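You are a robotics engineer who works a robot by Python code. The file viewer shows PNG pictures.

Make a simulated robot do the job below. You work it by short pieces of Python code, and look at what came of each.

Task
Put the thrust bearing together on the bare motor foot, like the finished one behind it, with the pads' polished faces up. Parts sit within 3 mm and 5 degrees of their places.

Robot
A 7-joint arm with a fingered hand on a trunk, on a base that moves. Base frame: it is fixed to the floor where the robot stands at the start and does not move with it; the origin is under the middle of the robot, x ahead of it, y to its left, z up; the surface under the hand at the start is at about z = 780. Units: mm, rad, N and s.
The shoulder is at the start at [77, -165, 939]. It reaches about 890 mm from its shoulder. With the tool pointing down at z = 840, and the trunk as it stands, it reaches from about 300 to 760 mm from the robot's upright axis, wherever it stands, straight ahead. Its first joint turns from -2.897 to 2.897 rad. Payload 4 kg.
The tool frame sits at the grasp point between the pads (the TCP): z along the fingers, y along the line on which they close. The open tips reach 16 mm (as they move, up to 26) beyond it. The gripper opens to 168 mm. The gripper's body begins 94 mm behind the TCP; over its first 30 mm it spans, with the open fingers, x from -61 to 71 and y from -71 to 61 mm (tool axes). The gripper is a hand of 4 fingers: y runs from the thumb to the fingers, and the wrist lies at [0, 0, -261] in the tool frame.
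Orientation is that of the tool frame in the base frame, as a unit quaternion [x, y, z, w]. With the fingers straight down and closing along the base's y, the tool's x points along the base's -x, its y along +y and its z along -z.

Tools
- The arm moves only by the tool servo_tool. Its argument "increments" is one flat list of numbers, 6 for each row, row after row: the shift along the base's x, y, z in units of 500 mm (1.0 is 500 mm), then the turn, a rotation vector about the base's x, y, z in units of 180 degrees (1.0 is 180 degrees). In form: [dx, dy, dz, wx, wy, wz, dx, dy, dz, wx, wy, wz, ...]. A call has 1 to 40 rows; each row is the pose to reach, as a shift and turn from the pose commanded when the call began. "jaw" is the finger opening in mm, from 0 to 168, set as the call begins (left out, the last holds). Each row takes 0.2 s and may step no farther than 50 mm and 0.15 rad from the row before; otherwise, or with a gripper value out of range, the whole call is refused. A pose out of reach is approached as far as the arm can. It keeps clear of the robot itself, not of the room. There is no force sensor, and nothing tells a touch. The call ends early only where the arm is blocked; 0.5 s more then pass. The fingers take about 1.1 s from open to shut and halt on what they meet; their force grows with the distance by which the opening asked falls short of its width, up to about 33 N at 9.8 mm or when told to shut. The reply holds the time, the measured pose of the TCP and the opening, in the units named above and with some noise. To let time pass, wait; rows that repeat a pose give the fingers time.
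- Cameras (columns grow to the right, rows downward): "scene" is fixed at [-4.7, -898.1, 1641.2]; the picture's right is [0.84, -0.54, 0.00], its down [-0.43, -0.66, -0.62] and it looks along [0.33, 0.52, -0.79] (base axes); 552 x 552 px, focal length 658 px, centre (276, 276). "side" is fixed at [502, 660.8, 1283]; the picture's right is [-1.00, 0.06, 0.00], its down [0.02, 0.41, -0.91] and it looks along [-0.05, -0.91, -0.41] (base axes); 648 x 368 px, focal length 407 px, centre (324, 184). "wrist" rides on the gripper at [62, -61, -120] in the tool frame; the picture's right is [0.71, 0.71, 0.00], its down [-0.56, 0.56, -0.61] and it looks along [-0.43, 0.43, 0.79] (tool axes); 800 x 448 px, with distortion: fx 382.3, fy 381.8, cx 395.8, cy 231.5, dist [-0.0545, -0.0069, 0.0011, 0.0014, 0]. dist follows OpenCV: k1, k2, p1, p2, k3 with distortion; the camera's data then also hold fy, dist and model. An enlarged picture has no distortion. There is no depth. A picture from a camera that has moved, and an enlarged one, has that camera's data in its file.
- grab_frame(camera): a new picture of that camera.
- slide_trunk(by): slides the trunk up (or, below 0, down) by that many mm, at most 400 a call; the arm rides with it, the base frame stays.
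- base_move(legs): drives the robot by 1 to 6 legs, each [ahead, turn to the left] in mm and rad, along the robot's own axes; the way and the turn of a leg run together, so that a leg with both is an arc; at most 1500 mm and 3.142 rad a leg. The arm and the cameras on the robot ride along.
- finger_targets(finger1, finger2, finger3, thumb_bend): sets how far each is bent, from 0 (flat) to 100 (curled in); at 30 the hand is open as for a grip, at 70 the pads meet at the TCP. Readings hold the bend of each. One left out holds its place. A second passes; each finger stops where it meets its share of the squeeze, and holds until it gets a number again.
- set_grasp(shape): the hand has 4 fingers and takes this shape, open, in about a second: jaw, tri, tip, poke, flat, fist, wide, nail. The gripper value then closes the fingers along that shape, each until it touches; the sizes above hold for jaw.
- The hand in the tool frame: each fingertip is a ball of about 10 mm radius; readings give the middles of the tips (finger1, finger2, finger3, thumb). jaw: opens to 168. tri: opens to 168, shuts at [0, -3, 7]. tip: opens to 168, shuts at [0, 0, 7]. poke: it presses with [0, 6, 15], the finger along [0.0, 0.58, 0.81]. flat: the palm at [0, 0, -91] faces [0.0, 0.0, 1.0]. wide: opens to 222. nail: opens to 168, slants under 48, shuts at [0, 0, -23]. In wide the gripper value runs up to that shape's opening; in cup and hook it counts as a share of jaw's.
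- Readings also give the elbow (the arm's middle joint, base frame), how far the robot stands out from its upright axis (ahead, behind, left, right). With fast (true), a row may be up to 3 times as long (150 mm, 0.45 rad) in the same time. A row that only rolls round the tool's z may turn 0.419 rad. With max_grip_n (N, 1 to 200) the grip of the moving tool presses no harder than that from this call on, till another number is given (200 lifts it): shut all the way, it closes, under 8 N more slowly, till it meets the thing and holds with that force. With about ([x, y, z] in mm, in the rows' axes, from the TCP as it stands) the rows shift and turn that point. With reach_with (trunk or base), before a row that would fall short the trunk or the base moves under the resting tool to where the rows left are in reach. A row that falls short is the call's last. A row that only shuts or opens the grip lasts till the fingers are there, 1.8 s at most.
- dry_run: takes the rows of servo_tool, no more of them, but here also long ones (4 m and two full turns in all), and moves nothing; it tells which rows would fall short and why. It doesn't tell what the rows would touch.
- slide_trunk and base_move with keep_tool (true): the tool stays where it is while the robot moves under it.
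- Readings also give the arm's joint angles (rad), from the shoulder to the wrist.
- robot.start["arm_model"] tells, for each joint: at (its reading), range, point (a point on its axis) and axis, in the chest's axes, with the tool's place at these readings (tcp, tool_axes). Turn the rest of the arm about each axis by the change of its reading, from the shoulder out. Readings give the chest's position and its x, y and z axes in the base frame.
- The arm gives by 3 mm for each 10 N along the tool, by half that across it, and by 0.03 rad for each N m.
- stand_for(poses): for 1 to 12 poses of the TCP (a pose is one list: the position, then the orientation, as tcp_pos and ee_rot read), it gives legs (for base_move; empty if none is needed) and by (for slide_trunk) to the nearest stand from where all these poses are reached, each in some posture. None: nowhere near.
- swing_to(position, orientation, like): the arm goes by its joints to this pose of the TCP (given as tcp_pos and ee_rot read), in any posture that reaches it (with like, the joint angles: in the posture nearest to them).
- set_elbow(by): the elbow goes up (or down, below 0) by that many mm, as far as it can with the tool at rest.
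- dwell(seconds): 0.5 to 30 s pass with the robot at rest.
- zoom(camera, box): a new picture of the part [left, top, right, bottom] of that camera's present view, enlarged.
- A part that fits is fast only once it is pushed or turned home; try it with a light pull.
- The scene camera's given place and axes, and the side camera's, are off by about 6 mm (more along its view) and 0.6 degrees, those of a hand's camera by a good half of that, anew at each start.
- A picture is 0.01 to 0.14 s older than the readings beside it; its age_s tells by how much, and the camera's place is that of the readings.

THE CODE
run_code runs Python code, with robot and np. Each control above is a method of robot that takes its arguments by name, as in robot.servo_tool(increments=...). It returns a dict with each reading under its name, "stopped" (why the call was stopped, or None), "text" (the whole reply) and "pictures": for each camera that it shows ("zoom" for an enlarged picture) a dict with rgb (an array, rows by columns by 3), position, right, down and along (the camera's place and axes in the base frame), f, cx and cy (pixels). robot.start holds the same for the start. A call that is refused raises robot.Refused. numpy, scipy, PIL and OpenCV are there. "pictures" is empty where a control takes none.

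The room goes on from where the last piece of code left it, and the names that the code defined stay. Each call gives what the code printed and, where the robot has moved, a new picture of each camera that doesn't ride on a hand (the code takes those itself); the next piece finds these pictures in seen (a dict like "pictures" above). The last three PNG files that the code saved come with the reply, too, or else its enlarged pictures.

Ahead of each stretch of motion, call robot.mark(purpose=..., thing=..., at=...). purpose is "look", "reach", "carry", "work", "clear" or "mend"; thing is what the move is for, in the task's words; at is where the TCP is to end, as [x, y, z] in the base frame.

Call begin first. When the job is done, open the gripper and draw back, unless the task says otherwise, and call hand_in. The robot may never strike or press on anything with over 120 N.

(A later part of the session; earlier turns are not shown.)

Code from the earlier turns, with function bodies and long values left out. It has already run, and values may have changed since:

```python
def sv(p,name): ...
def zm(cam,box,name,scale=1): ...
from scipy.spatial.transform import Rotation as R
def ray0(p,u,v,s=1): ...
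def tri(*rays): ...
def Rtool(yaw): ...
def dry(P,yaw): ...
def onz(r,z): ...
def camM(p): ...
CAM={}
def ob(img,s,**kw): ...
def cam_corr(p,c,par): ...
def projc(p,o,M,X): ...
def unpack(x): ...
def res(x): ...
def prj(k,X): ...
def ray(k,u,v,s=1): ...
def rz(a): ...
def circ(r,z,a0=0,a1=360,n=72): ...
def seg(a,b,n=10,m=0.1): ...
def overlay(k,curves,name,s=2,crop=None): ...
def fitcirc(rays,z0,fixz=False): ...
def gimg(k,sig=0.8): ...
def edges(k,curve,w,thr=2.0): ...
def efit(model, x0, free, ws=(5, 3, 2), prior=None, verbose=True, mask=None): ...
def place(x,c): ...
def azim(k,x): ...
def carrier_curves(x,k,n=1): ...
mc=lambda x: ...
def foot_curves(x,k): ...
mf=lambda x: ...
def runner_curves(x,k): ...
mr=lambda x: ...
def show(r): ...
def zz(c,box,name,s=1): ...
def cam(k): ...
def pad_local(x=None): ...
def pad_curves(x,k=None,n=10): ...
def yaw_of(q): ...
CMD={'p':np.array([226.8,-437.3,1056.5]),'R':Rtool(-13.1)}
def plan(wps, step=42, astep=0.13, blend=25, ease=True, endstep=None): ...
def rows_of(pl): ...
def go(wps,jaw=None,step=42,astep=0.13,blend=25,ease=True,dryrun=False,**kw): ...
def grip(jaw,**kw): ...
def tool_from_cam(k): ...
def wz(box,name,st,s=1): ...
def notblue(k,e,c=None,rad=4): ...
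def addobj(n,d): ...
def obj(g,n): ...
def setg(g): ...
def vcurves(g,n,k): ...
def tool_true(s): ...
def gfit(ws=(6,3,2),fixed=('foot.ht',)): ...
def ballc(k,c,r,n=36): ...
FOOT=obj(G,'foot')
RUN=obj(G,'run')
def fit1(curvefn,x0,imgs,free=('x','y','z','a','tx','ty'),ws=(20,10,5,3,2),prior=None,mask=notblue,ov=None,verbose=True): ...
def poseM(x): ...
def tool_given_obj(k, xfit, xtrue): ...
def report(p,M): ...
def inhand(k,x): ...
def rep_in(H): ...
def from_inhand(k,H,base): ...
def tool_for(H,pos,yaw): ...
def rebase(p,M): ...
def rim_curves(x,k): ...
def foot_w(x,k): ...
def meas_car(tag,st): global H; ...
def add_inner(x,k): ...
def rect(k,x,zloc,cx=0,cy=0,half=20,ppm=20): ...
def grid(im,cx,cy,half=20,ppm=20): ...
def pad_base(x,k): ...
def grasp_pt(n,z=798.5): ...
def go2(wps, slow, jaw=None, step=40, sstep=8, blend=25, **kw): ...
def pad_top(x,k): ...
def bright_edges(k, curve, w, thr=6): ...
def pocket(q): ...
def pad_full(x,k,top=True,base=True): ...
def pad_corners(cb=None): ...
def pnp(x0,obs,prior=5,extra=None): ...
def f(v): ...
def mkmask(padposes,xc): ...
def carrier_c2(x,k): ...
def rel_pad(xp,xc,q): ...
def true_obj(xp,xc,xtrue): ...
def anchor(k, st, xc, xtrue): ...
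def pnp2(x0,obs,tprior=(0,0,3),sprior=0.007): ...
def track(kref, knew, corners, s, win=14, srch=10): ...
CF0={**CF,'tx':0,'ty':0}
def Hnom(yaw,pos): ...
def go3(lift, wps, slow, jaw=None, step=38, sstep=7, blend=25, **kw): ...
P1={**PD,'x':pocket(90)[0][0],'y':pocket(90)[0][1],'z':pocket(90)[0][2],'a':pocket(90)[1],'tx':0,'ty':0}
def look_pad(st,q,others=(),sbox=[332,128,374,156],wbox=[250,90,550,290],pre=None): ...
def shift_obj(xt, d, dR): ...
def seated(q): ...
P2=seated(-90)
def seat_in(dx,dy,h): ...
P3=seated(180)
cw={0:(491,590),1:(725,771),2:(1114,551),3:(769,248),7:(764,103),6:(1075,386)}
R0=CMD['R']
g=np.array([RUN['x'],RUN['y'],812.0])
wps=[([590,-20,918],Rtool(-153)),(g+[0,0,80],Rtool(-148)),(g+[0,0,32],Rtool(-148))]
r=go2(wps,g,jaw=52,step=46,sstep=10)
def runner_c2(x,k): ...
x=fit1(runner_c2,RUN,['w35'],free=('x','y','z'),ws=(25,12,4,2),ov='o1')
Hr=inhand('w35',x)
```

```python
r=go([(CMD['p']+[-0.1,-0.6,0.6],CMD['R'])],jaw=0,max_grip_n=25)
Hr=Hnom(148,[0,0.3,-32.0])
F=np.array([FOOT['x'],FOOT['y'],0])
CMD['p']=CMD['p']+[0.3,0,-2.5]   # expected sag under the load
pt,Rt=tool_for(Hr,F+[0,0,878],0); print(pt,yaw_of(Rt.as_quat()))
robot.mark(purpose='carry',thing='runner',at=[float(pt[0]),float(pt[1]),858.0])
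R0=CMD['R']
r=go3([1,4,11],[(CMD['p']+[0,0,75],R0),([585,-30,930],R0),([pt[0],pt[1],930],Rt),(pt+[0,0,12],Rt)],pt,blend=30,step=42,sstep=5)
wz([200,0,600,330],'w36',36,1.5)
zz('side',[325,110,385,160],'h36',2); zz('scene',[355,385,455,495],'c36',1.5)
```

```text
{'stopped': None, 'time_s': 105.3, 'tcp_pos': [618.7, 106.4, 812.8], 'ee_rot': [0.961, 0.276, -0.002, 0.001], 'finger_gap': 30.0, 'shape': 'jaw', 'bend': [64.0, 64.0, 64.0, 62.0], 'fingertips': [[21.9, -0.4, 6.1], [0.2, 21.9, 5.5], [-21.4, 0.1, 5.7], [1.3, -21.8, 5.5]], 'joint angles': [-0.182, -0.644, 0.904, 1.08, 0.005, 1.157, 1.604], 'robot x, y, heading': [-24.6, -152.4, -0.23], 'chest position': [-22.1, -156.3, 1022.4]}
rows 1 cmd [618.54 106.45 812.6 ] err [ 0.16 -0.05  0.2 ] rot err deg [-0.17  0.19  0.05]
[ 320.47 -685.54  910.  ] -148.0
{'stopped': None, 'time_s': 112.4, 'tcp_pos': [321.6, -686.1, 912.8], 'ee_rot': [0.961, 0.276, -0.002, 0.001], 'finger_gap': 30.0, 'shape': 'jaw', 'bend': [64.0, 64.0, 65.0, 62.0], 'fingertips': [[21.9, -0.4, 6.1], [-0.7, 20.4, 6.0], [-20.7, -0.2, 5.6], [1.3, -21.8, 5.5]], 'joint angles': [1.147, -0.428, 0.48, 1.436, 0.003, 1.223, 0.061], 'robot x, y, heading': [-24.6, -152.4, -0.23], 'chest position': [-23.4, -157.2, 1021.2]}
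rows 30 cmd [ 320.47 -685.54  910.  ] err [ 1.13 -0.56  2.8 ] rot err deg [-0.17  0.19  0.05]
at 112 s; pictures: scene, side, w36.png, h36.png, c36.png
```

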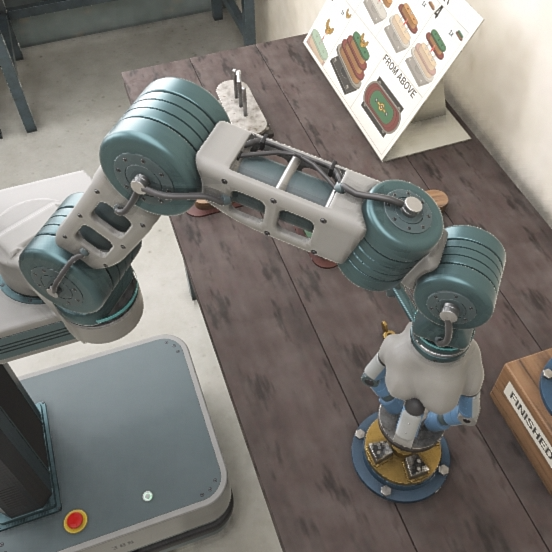

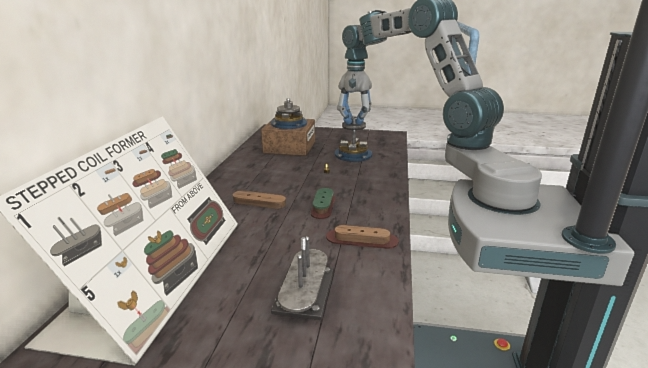

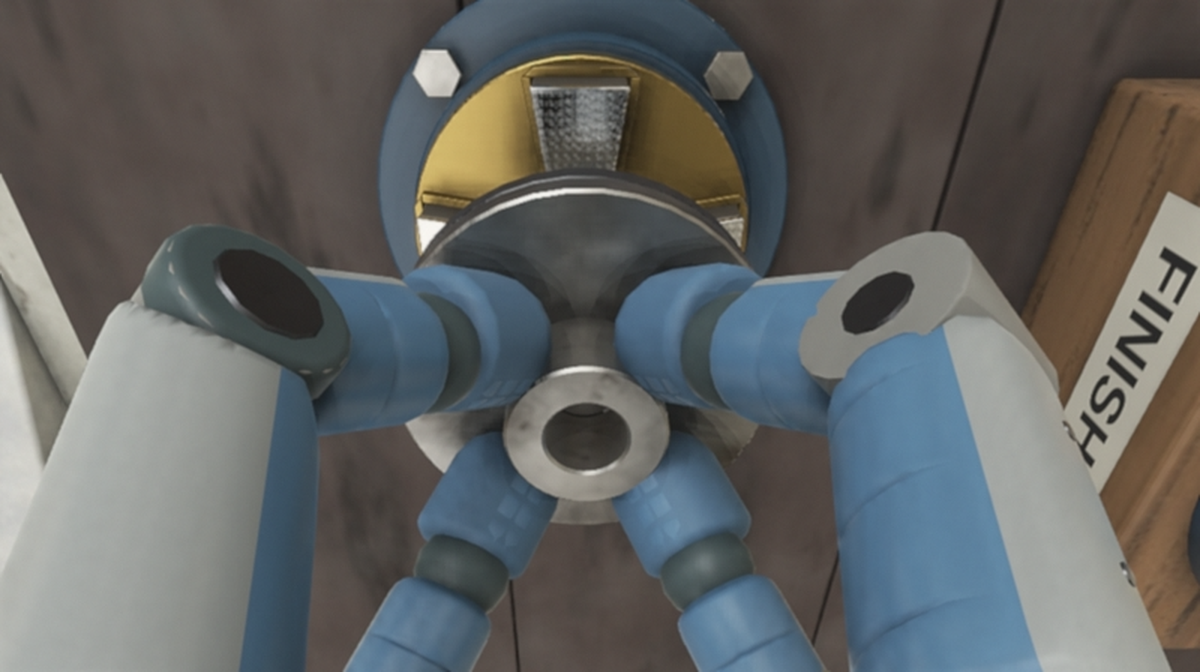

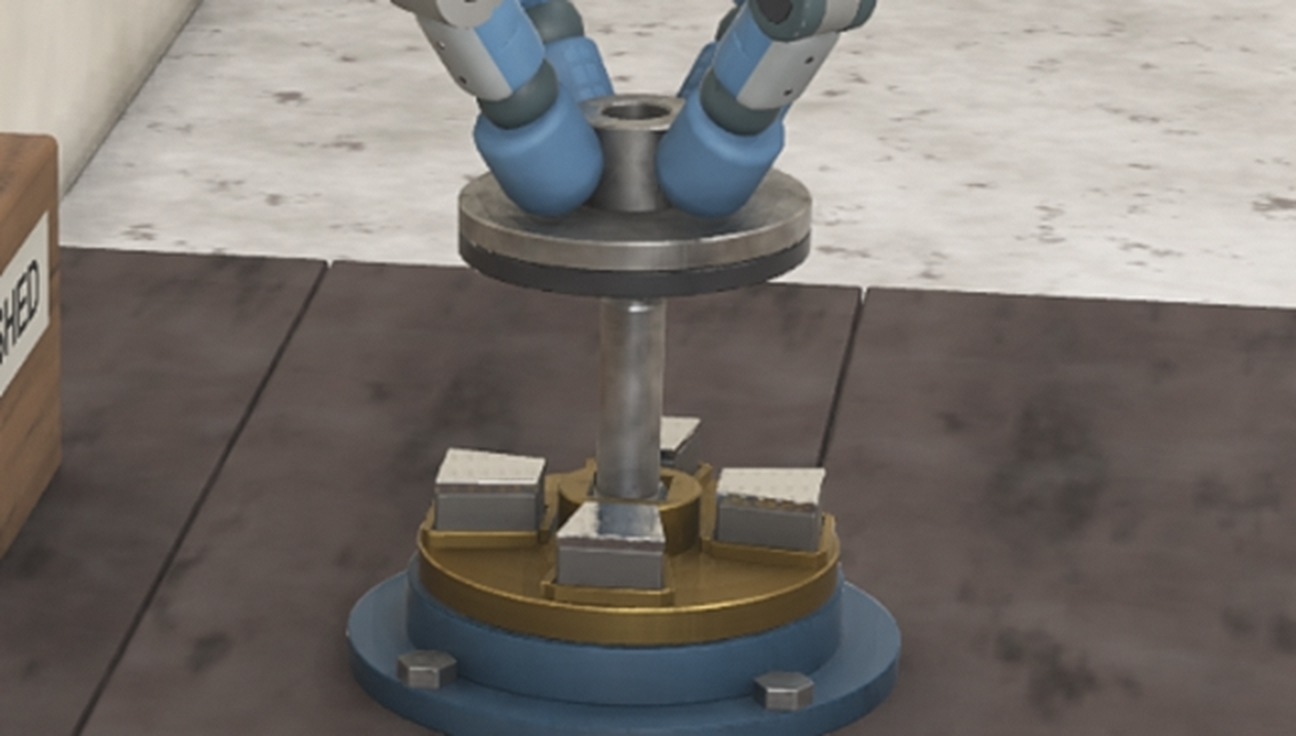

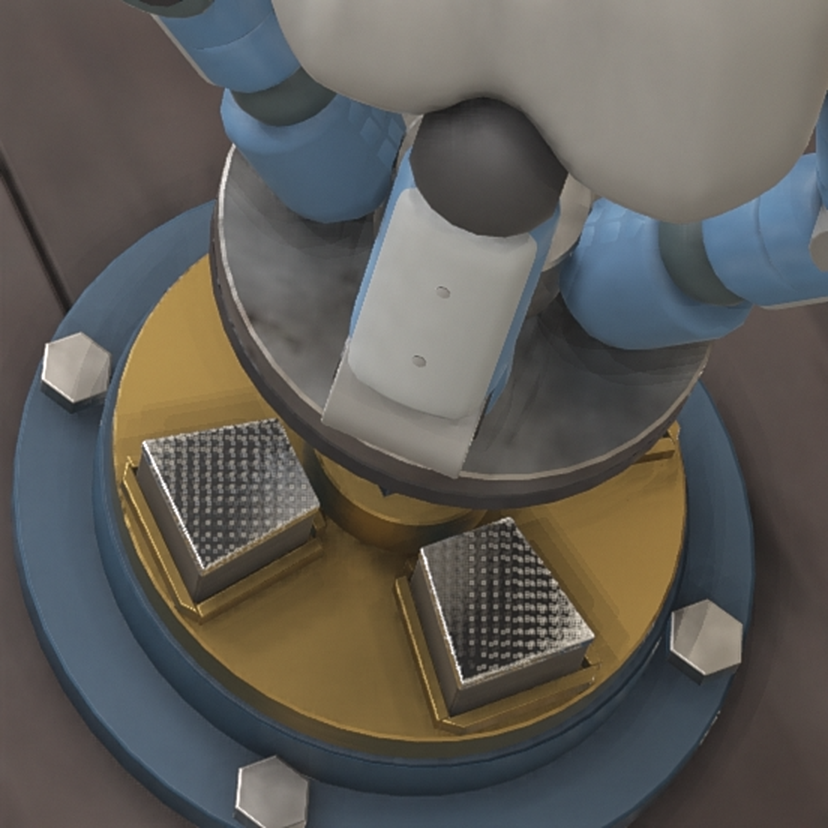

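```python
def shaft_c(x,k):
    az=azim(k,x); c=[]
    for sg in (1,-1):
        v=rz(az+90*sg)@[x['rs'],0,0]; c.append(seg(v+[0,0,62],v+[0,0,88],20))
    return [place(x,v) for v in c]
SH=fit1(shaft_c,FOOT,['cc','cs'],free=('x','y','rs'),ws=(3,2),mask=None)
def run_fix(x,k):
    az=azim(k,x); c=[circ(x['rp'],0,az-85,az+85,60),circ(x['rp'],x['hp'],az-95,az+95,60)]
    if CAM[k]=='side':
        c.append(circ(x['rb'],x['hh'],n=24))
        for sg in (1,-1):
            v=rz(az+90*sg)@[x['rp'],0,0]; c.append(seg(v+[0,0,1],v+[0,0,11],10))
    return [place(x,v) for v in c]
def run_w(x,k):
    az=azim(k,x); return [place(x,v) for v in (circ(x['rb'],x['hh'],n=40),circ(x['rh'],x['hh'],n=60),circ(x['rp'],x['hp'],n=120),circ(x['rp'],0,az-50,az+50,30))]
def meas_run(st,take=True):
    global Hr
    if take:
        zz('side',[325,115,385,165],f'h{st}',2); zz('scene',[355,390,455,500],f'c{st}',1.5)
    wz([270,70,520,270],f'w{st}r',st)
    xw=fit1(run_w,from_inhand(f'w{st}r',Hr,RUN),[f'w{st}r'],free=('x','y','z','tx','ty'),ws=(10,5,3,2)); Hr=inhand(f'w{st}r',xw); rep_in(Hr)
    xf=fit1(run_fix,xw,[f'c{st}',f'h{st}'],free=('x','y','z','tx','ty'),ws=(12,8,4,2,2),mask=None,prior={'tx':(xw['tx'],.3),'ty':(xw['ty'],.3)},ov='o1')
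    overlay(f'h{st}',run_fix(xf,f'h{st}'),'o2',2)
    print('runner - shaft (fixed):',round(xf['x']-SH['x'],2),round(xf['y']-SH['y'],2),'bottom z',round(xf['z'],2)); return xw,xf
xw,xf=meas_run(36,False)
wz([280,0,520,135],'w36b',36)
fw=fit1(foot_w,FOOT,['w36b'],free=('x','y','z'),ws=(15,8,4,2),mask=None,ov='o3')
print('runner - foot, wrist:',[round(xw[q]-fw[q],2) for q in 'xyz'], 'foot',FOOT['x'],FOOT['y'])
```

```text
{'x': (320.49, 0.08), 'y': (-685.91, 0.08), 'rs': (7.53, 0.04)} n 80 med 0.27
{'x': (319.28, 0.06), 'y': (-683.82, 0.07), 'z': (880.49, 0.12), 'tx': (0.96, 0.12), 'ty': (1.04, 0.16)} n 137 med 0.25
in hand (upright axes): pos [ -0.37  -0.68 -30.77] euler zyx [147.99  -0.42  -1.27]
{'x': (321.03, 0.09), 'y': (-684.59, 0.1), 'z': (882.43, 0.11), 'tx': (0.8, 0.24), 'ty': (0.96, 0.16)} n 266 med 0.28
runner - shaft (fixed): 0.54 1.32 bottom z 882.43
{'x': (318.89, 0.04), 'y': (-684.51, 0.05), 'z': (777.41, 0.19)} n 92 med 0.33
runner - foot, wrist: [0.39, 0.69, 103.07] foot 320.62462209446466 -685.7950540906726
at 112 s; pictures: o2.png, w36b.png, o3.png
```

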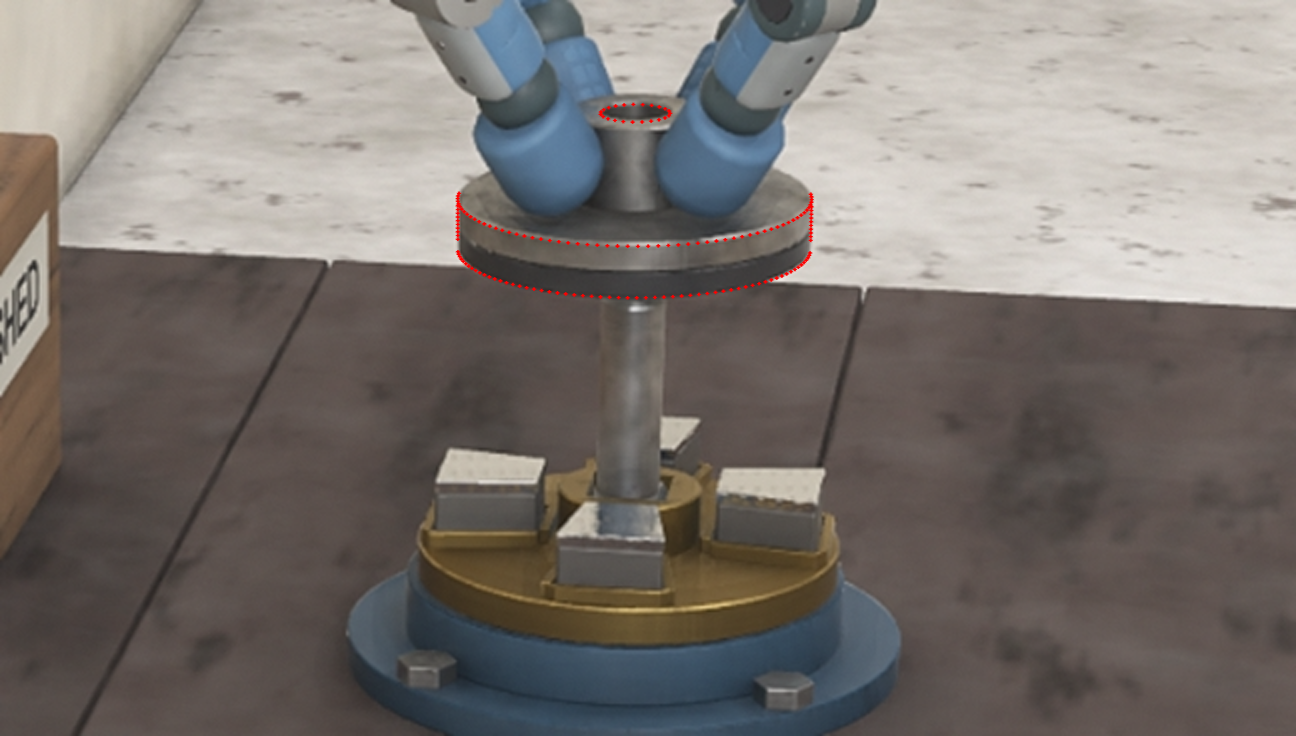

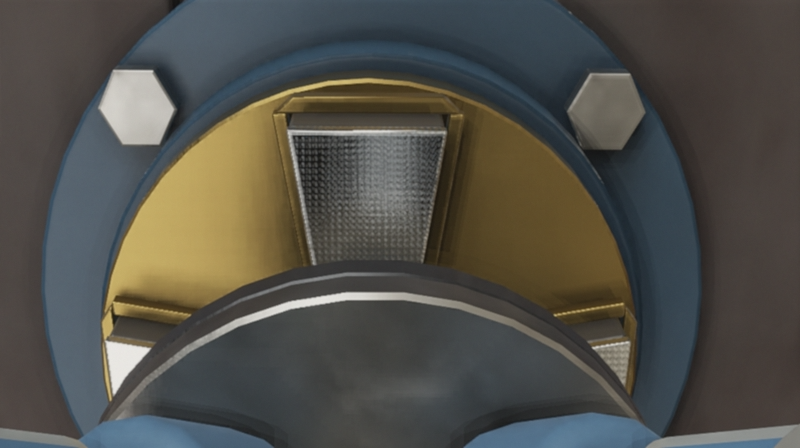

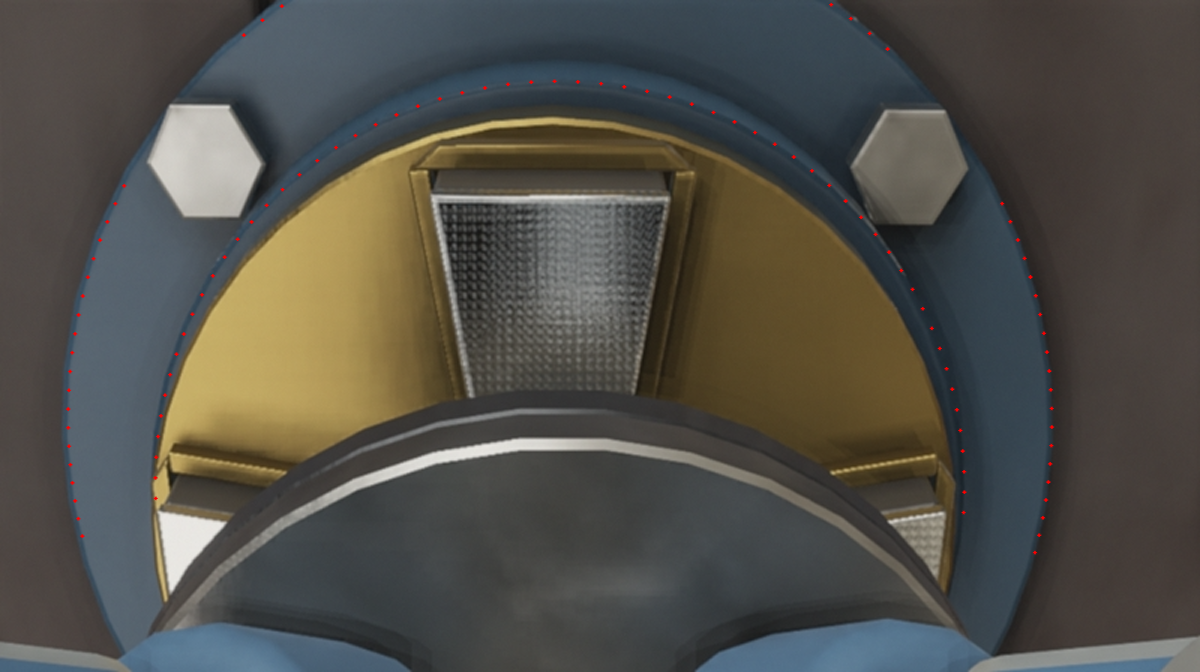

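```python
Hp=Hr
dR=R.from_rotvec(np.radians([-0.85,-1.0,0]))
p,Rn=shift_obj(None,np.array([-0.5,-1.1,-8.0]),dR)
print(p)
robot.mark(purpose='carry',thing='runner',at=[float(p[0]),float(p[1]),857.0])
r=go([(p,Rn)],step=3,astep=0.02)
xw,xf=meas_run(37)
print(xw);print(xf)
```

```text
[ 319.43 -686.18  902.  ]
{'stopped': None, 'time_s': 113.9, 'tcp_pos': [319.1, -686.0, 903.8], 'ee_rot': [0.961, 0.276, 0.008, 0.008], 'finger_gap': 29.1, 'shape': 'jaw', 'bend': [64.0, 64.0, 65.0, 63.0], 'fingertips': [[21.9, -0.4, 6.1], [-0.7, 20.4, 6.0], [-20.7, -0.2, 5.6], [0.7, -22.9, 4.3]], 'joint angles': [1.161, -0.433, 0.469, 1.485, -0.017, 1.164, 0.073], 'robot x, y, heading': [-24.6, -152.4, -0.231], 'chest position': [-23.4, -157.1, 1021.2]}
rows 5 cmd [ 319.43 -686.18  902.  ] err [-0.33  0.18  1.8 ] rot err deg [ 0.22 -0.13  0.05]
{'x': (319.54, 0.07), 'y': (-687.25, 0.06), 'z': (872.69, 0.11), 'tx': (-0.22, 0.12), 'ty': (-0.12, 0.16)} n 141 med 0.26
in hand (upright axes): pos [ -0.39  -0.57 -30.85] euler zyx [148.    -0.41  -0.82]
{'x': (319.95, 0.1), 'y': (-685.67, 0.11), 'z': (872.71, 0.12), 'tx': (-0.35, 0.26), 'ty': (-0.31, 0.18)} n 241 med 0.26
runner - shaft (fixed): -0.54 0.23 bottom z 872.71
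{'tx': -0.2161679666399369, 'ty': -0.1217364160225338, 'a': np.float64(-0.061400134574492345), 'x': 319.5424377541916, 'y': -687.2485403116613, 'z': 872.691361924883, 'rb': 8.008236967504072, 'rh': 15.966775778138802, 'hh': 32.034527870036136, 'rp': 40.957347319705306, 'hp': 12.005118155080803}
{'tx': -0.3486709636578339, 'ty': -0.30708533042228364, 'a': np.float64(-0.061400134574492345), 'x': 319.9499696450523, 'y': -685.6710380064236, 'z': 872.7115167725574, 'rb': 8.008236967504072, 'rh': 15.966775778138802, 'hh': 32.034527870036136, 'rp': 40.957347319705306, 'hp': 12.005118155080803}
at 114 s; pictures: scene, side, w37r.png, o1.png, o2.png
```

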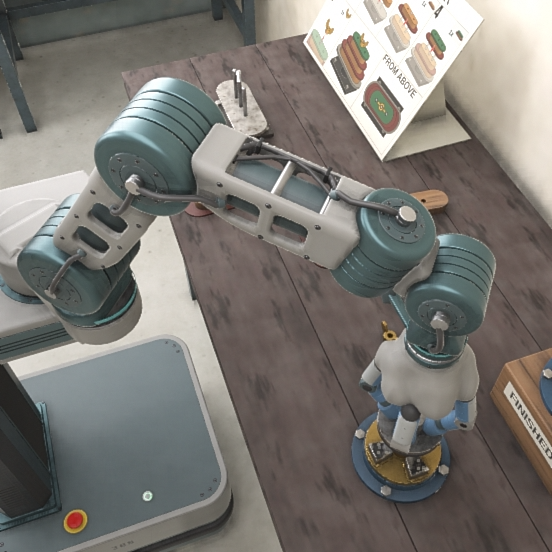

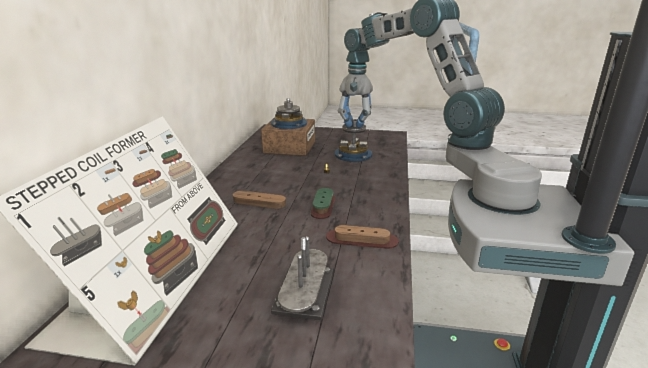

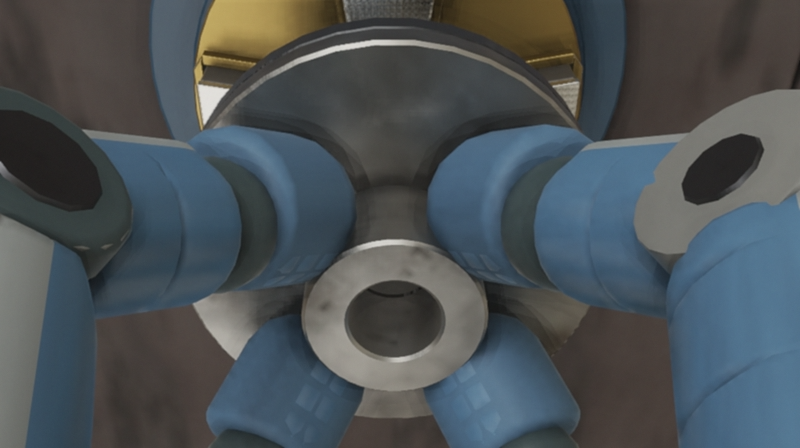

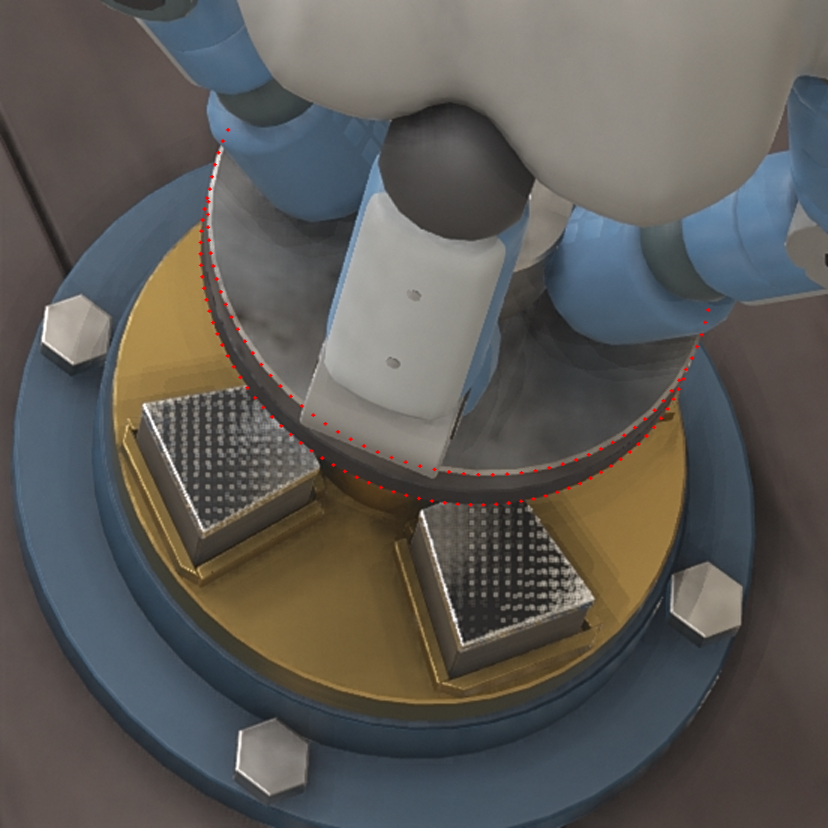

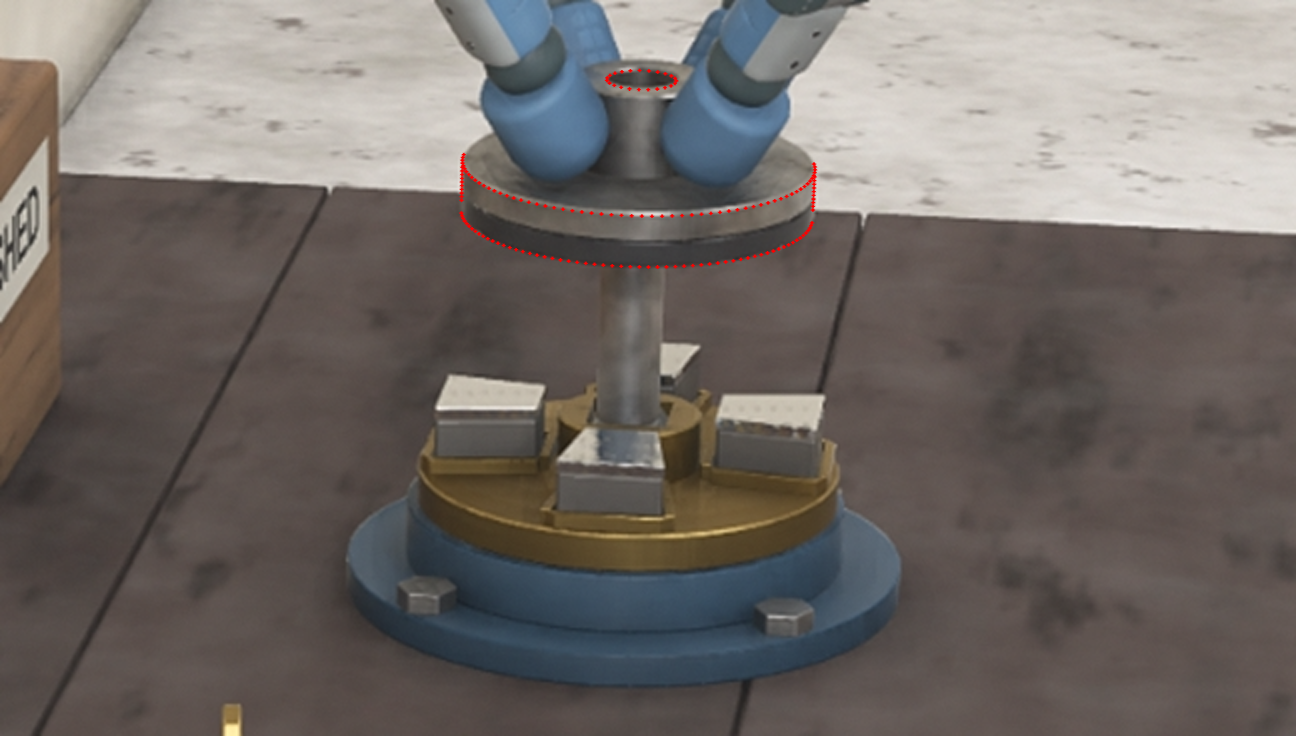

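```python
r=seat_in(0.45,-0.1,14)
xw,xf=meas_run(38)
```

```text
{'stopped': None, 'time_s': 115.3, 'tcp_pos': [320.3, -685.0, 891.2], 'ee_rot': [0.961, 0.276, 0.008, 0.009], 'finger_gap': 29.2, 'shape': 'jaw', 'bend': [64.0, 64.0, 64.0, 63.0], 'fingertips': [[21.9, -0.4, 6.1], [-0.7, 20.4, 6.0], [-20.7, -0.2, 5.6], [0.2, -21.4, 5.3]], 'joint angles': [1.162, -0.436, 0.485, 1.511, -0.017, 1.122, 0.073], 'robot x, y, heading': [-24.6, -152.4, -0.23], 'chest position': [-23.3, -157.1, 1021.2]}
err [0.42 1.28 3.2 ]
{'x': (318.39, 0.07), 'y': (-685.97, 0.07), 'z': (858.61, 0.12), 'tx': (-0.13, 0.12), 'ty': (-0.82, 0.17)} n 137 med 0.26
in hand (upright axes): pos [ -0.53  -0.47 -30.83] euler zyx [148.     0.07  -0.67]
{'x': (320.05, 0.11), 'y': (-685.68, 0.1), 'z': (859.29, 0.11), 'tx': (-0.3, 0.24), 'ty': (-0.66, 0.2)} n 272 med 0.27
runner - shaft (fixed): -0.44 0.22 bottom z 859.29
at 115 s; pictures: scene, side, w38r.png, o1.png, o2.png
```

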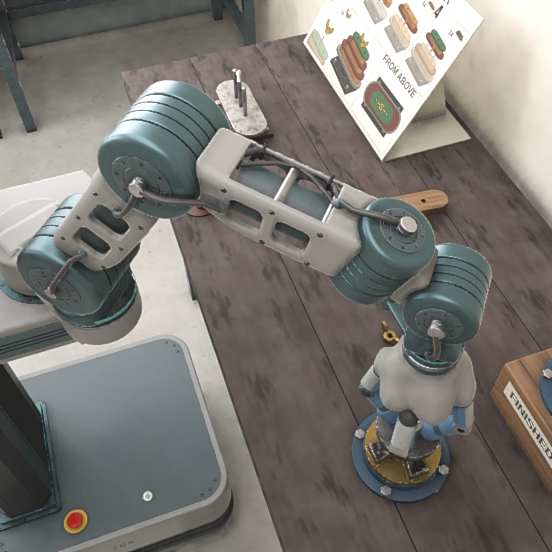

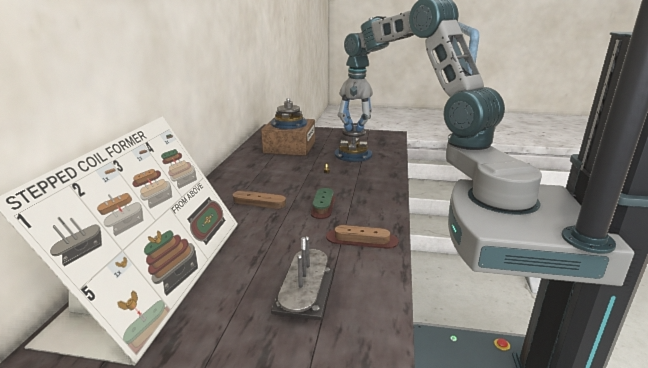

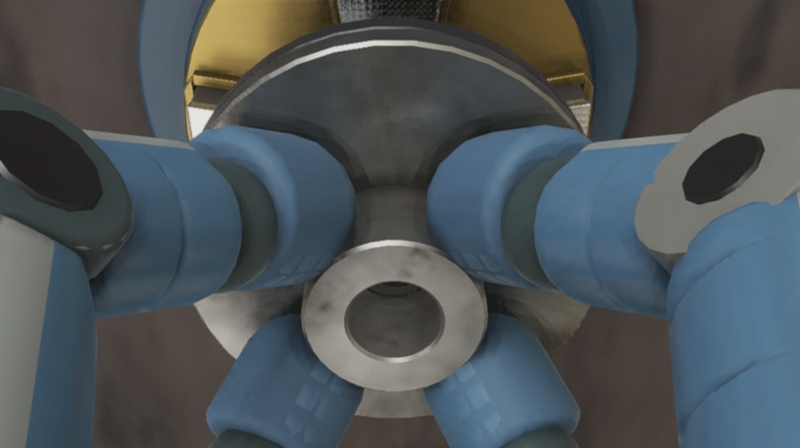

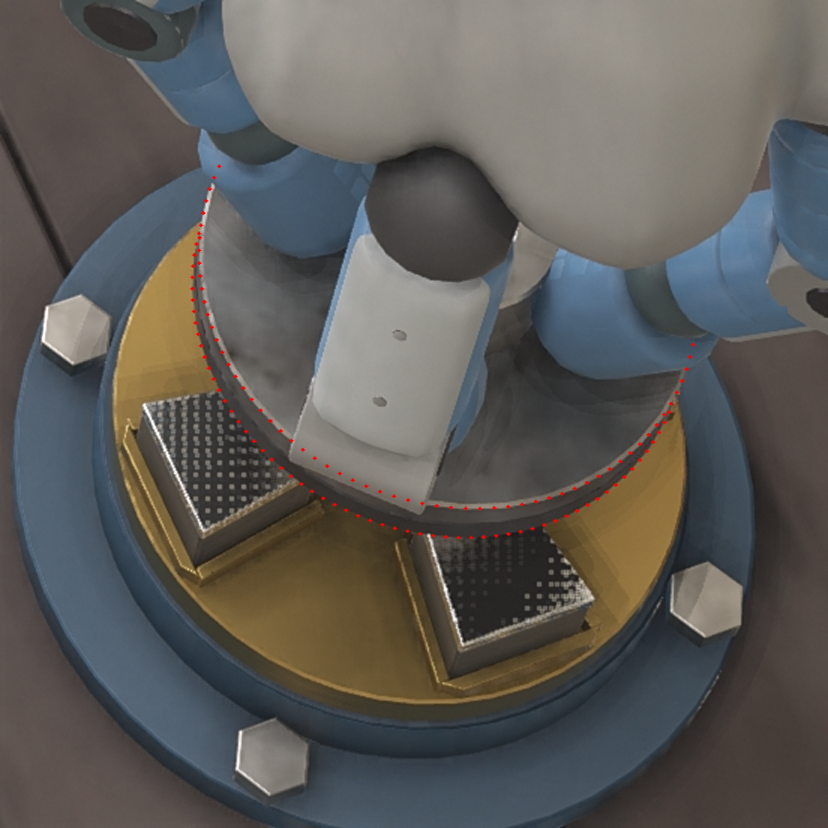

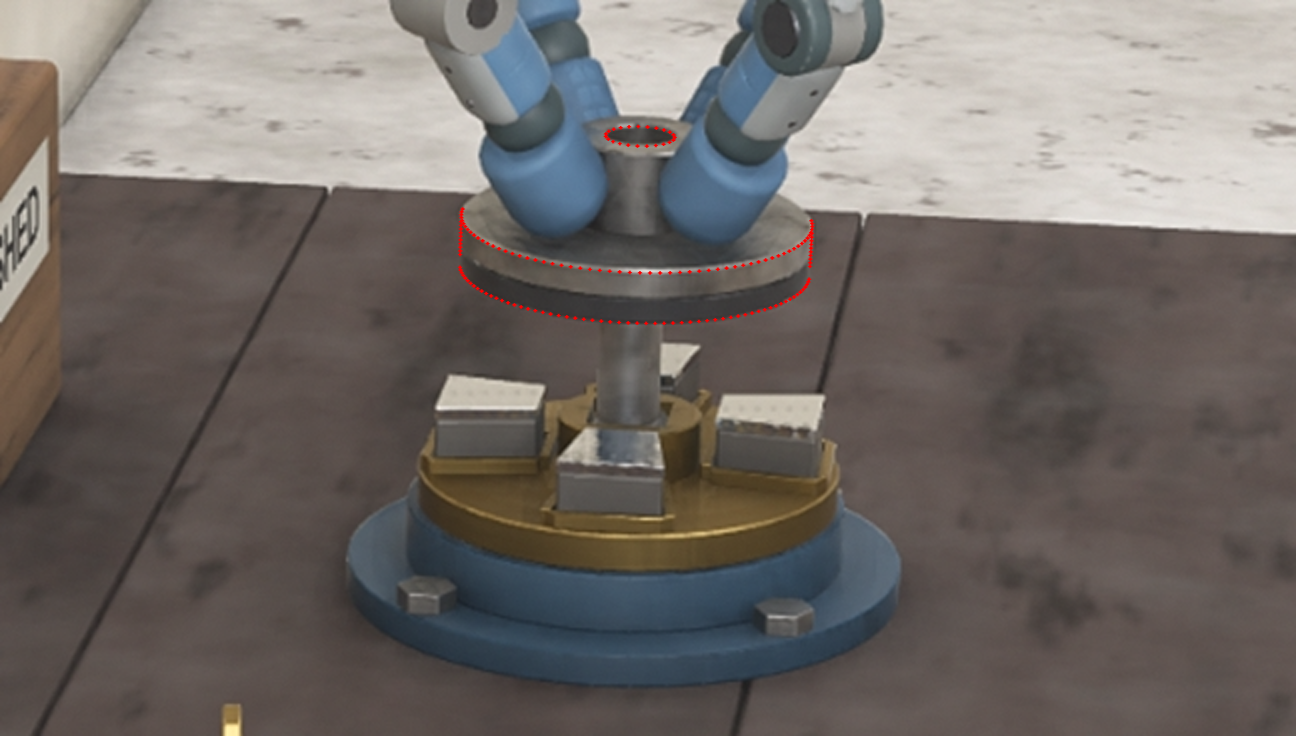

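```python
p0=CMD['p'].copy(); h=34.2
dR=R.from_rotvec(np.radians([0.15,0.4,0]))
fr=[0.12,0.3,0.5,0.68,0.82,0.92,0.975,1.0]
pl=[(p0+np.array([0.4*min(1,2*f),0,-h*f]),dR.as_rotvec()*min(1,2*f)) for f in fr]
r=robot.servo_tool(increments=rows_of(pl)); CMD['p']=pl[-1][0].copy(); CMD['R']=dR*CMD['R']; show(r); print('err',np.array(r['tcp_pos'])-CMD['p'])
xw,xf=meas_run(39)
```

```text
{'stopped': None, 'time_s': 117.4, 'tcp_pos': [319.5, -686.5, 858.2], 'ee_rot': [0.961, 0.277, 0.004, 0.011], 'finger_gap': 29.1, 'shape': 'jaw', 'bend': [64.0, 65.0, 64.0, 63.0], 'fingertips': [[21.9, -0.4, 6.1], [-0.7, 20.4, 6.0], [-20.7, -0.2, 5.6], [0.2, -21.4, 5.3]], 'joint angles': [1.161, -0.442, 0.531, 1.56, 0.002, 1.028, 0.065], 'robot x, y, heading': [-24.6, -152.4, -0.231], 'chest position': [-23.6, -156.8, 1021.3]}
err [-0.78 -0.22  4.4 ]
{'x': (319.27, 0.07), 'y': (-685.47, 0.07), 'z': (826.92, 0.12), 'tx': (-0.13, 0.14), 'ty': (0.03, 0.18)} n 126 med 0.24
in hand (upright axes): pos [ -0.27  -0.71 -30.75] euler zyx [148.    -0.19  -1.16]
{'x': (319.9, 0.09), 'y': (-685.92, 0.1), 'z': (827.21, 0.12), 'tx': (-0.02, 0.25), 'ty': (0.07, 0.19)} n 261 med 0.27
runner - shaft (fixed): -0.59 -0.01 bottom z 827.21
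at 117 s; pictures: scene, side, w39r.png, o1.png, o2.png
```

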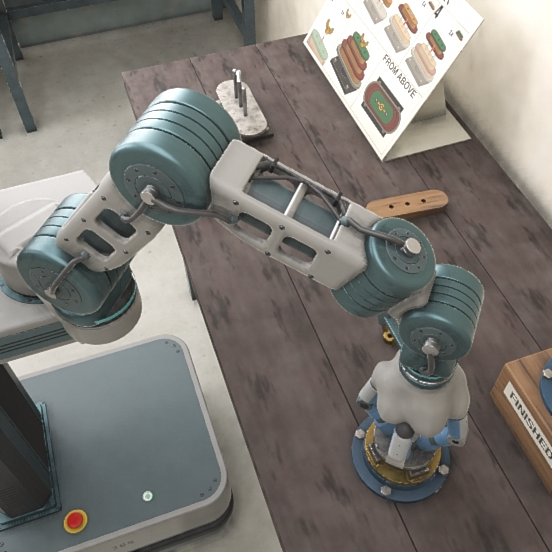

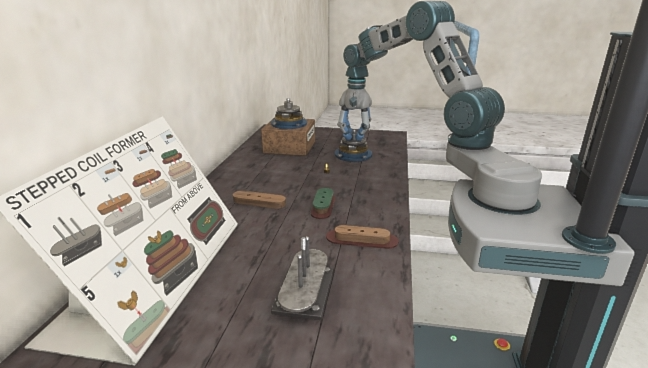

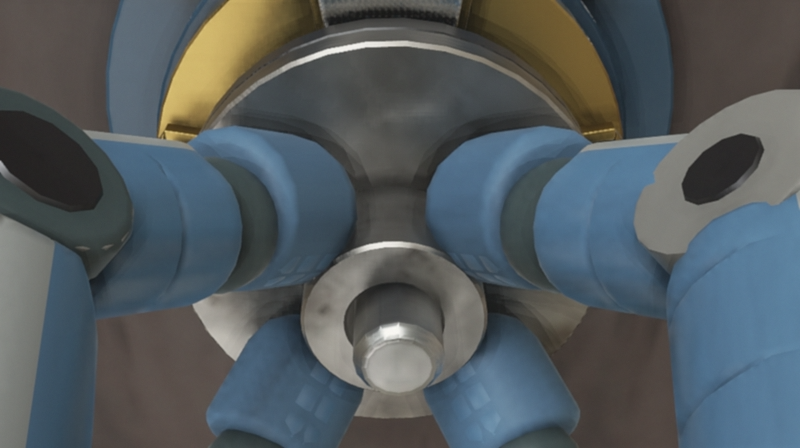

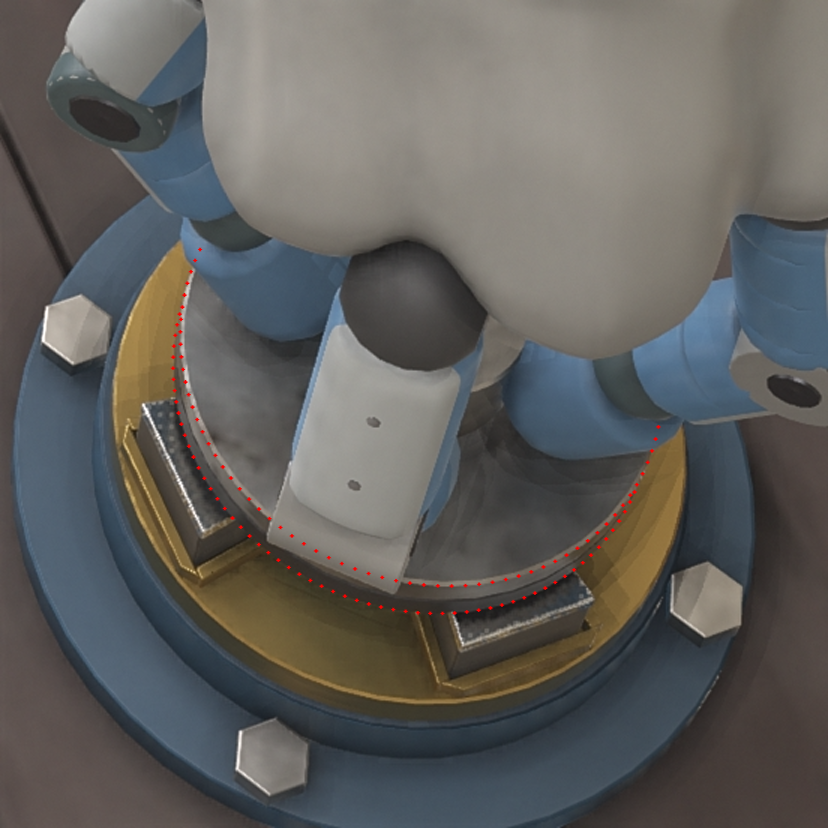

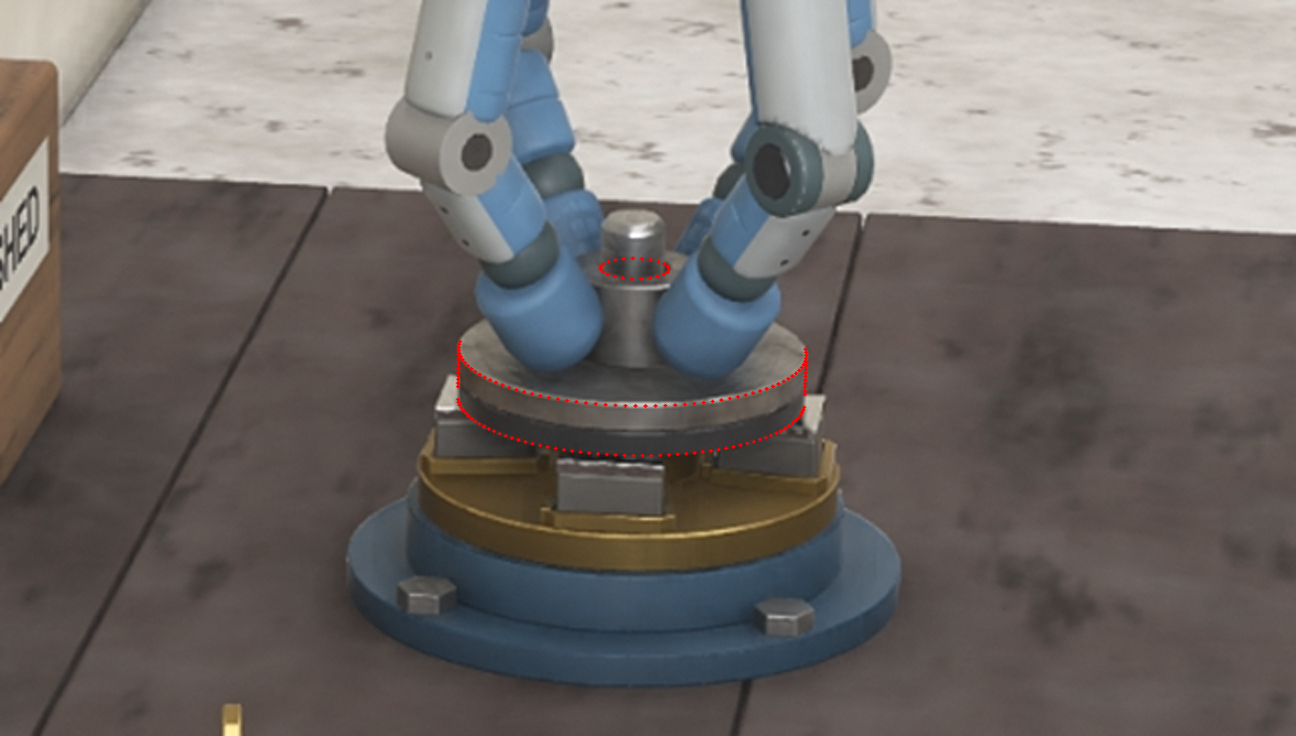

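```python
robot.mark(purpose='clear',thing='runner',at=[300.0,-590.0,975.0])
r=robot.servo_tool(increments=[0,0,1.0/500,0,0,0, 0,0,1.5/500,0,0,0],jaw=52); CMD['p']=CMD['p']+[0,0,1.5]; show(r)
print(r['finger_gap'])
if r['finger_gap']>38:
    p0=CMD['p'].copy()
    r=go([(p0+[0,0,75],CMD['R']),(np.array([300.,-590,975]),CMD['R'])],step=32,blend=20)
zz('side',[255,90,385,170],'end_s',1.5); zz('scene',[340,390,470,510],'end_c',1.5)
```

```text
{'stopped': None, 'time_s': 118.4, 'tcp_pos': [319.3, -686.6, 858.0], 'ee_rot': [0.961, 0.277, 0.005, 0.011], 'finger_gap': 54.7, 'shape': 'jaw', 'bend': [57.0, 58.0, 57.0, 57.0], 'fingertips': [[37.4, -0.6, 6.8], [-0.4, 35.8, 7.3], [-37.5, -0.3, 6.4], [0.2, -35.9, 5.9]], 'joint angles': [1.161, -0.442, 0.531, 1.56, 0.0, 1.03, 0.063], 'robot x, y, heading': [-24.6, -152.4, -0.23], 'chest position': [-23.5, -156.9, 1021.2]}
54.7
{'stopped': None, 'time_s': 120.5, 'tcp_pos': [299.6, -589.7, 977.5], 'ee_rot': [0.961, 0.277, 0.004, 0.012], 'finger_gap': 52.5, 'shape': 'jaw', 'bend': [58.0, 57.0, 57.0, 58.0], 'fingertips': [[36.1, -0.2, 6.8], [0.3, 35.3, 7.0], [-36.2, -0.3, 6.1], [-0.3, -35.0, 7.2]], 'joint angles': [1.166, -0.571, 0.079, 1.763, 0.014, 1.278, 0.176], 'robot x, y, heading': [-24.6, -152.4, -0.231], 'chest position': [-23.5, -157.0, 1021.0]}
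rows 8 cmd [ 300. -590.  975.] err [-0.4  0.3  2.5] rot err deg [-0.5  -0.22  0.16]
at 121 s; pictures: scene, side, end_s.png, end_c.png
```

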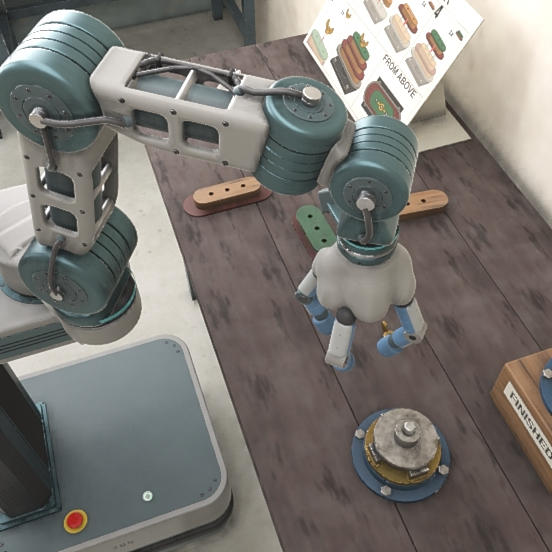

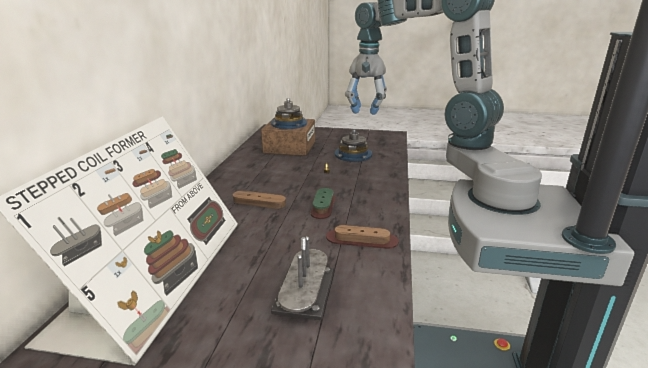

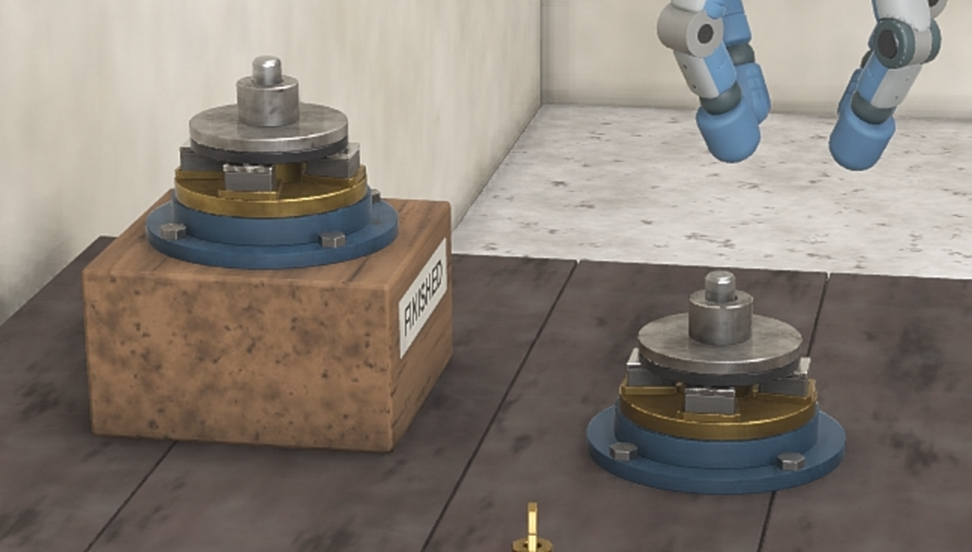

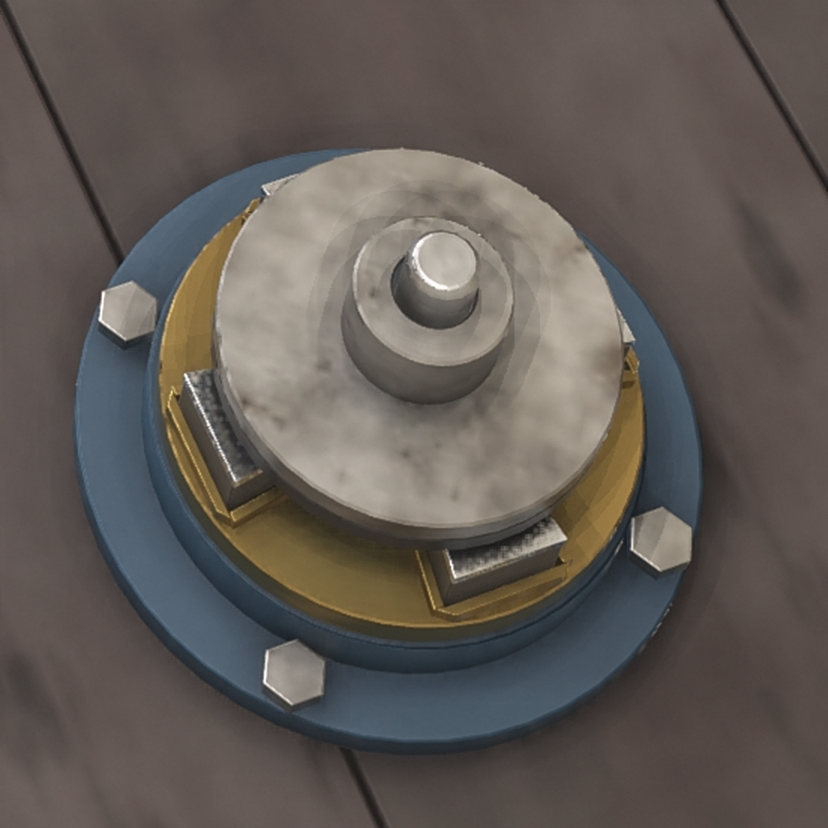

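```python
zz('side',[325,122,385,166],'h40',2); zz('scene',[355,400,455,500],'c40',1.5)
xe=fit1(run_fix,xf,['c40','h40'],free=('x','y','z','tx','ty'),ws=(8,4,2,2),mask=None,ov='o1')
print('runner - shaft',round(xe['x']-SH['x'],2),round(xe['y']-SH['y'],2),'z',round(xe['z'],2),xe['tx'],xe['ty'])
from PIL import Image
a=robot.zoom(camera='side',box=[262,94,316,134])['pictures']['zoom']['rgb']
b=robot.zoom(camera='side',box=[324,124,384,168])['pictures']['zoom']['rgb']
Image.fromarray(np.vstack([a,b]) if a.shape[1]==b.shape[1] else a).resize((int(a.shape[1]*1.4),int((a.shape[0]+b.shape[0])*1.4))).save('cmp.png')
s0=robot.start['pictures']['side']['rgb']; s1=robot.grab_frame(camera='side')['pictures']['side']['rgb']
Image.fromarray(np.vstack([s0,s1])).resize((972,1104)).save('startend.png')
```

```text
{'x': (320.01, 0.08), 'y': (-685.95, 0.09), 'z': (827.08, 0.1), 'tx': (-0.13, 0.2), 'ty': (0.0, 0.16)} n 258 med 0.24
runner - shaft -0.48 -0.04 z 827.08 -0.131417612043974 0.002326422819574817
at 121 s; pictures: o1.png, cmp.png, startend.png
```

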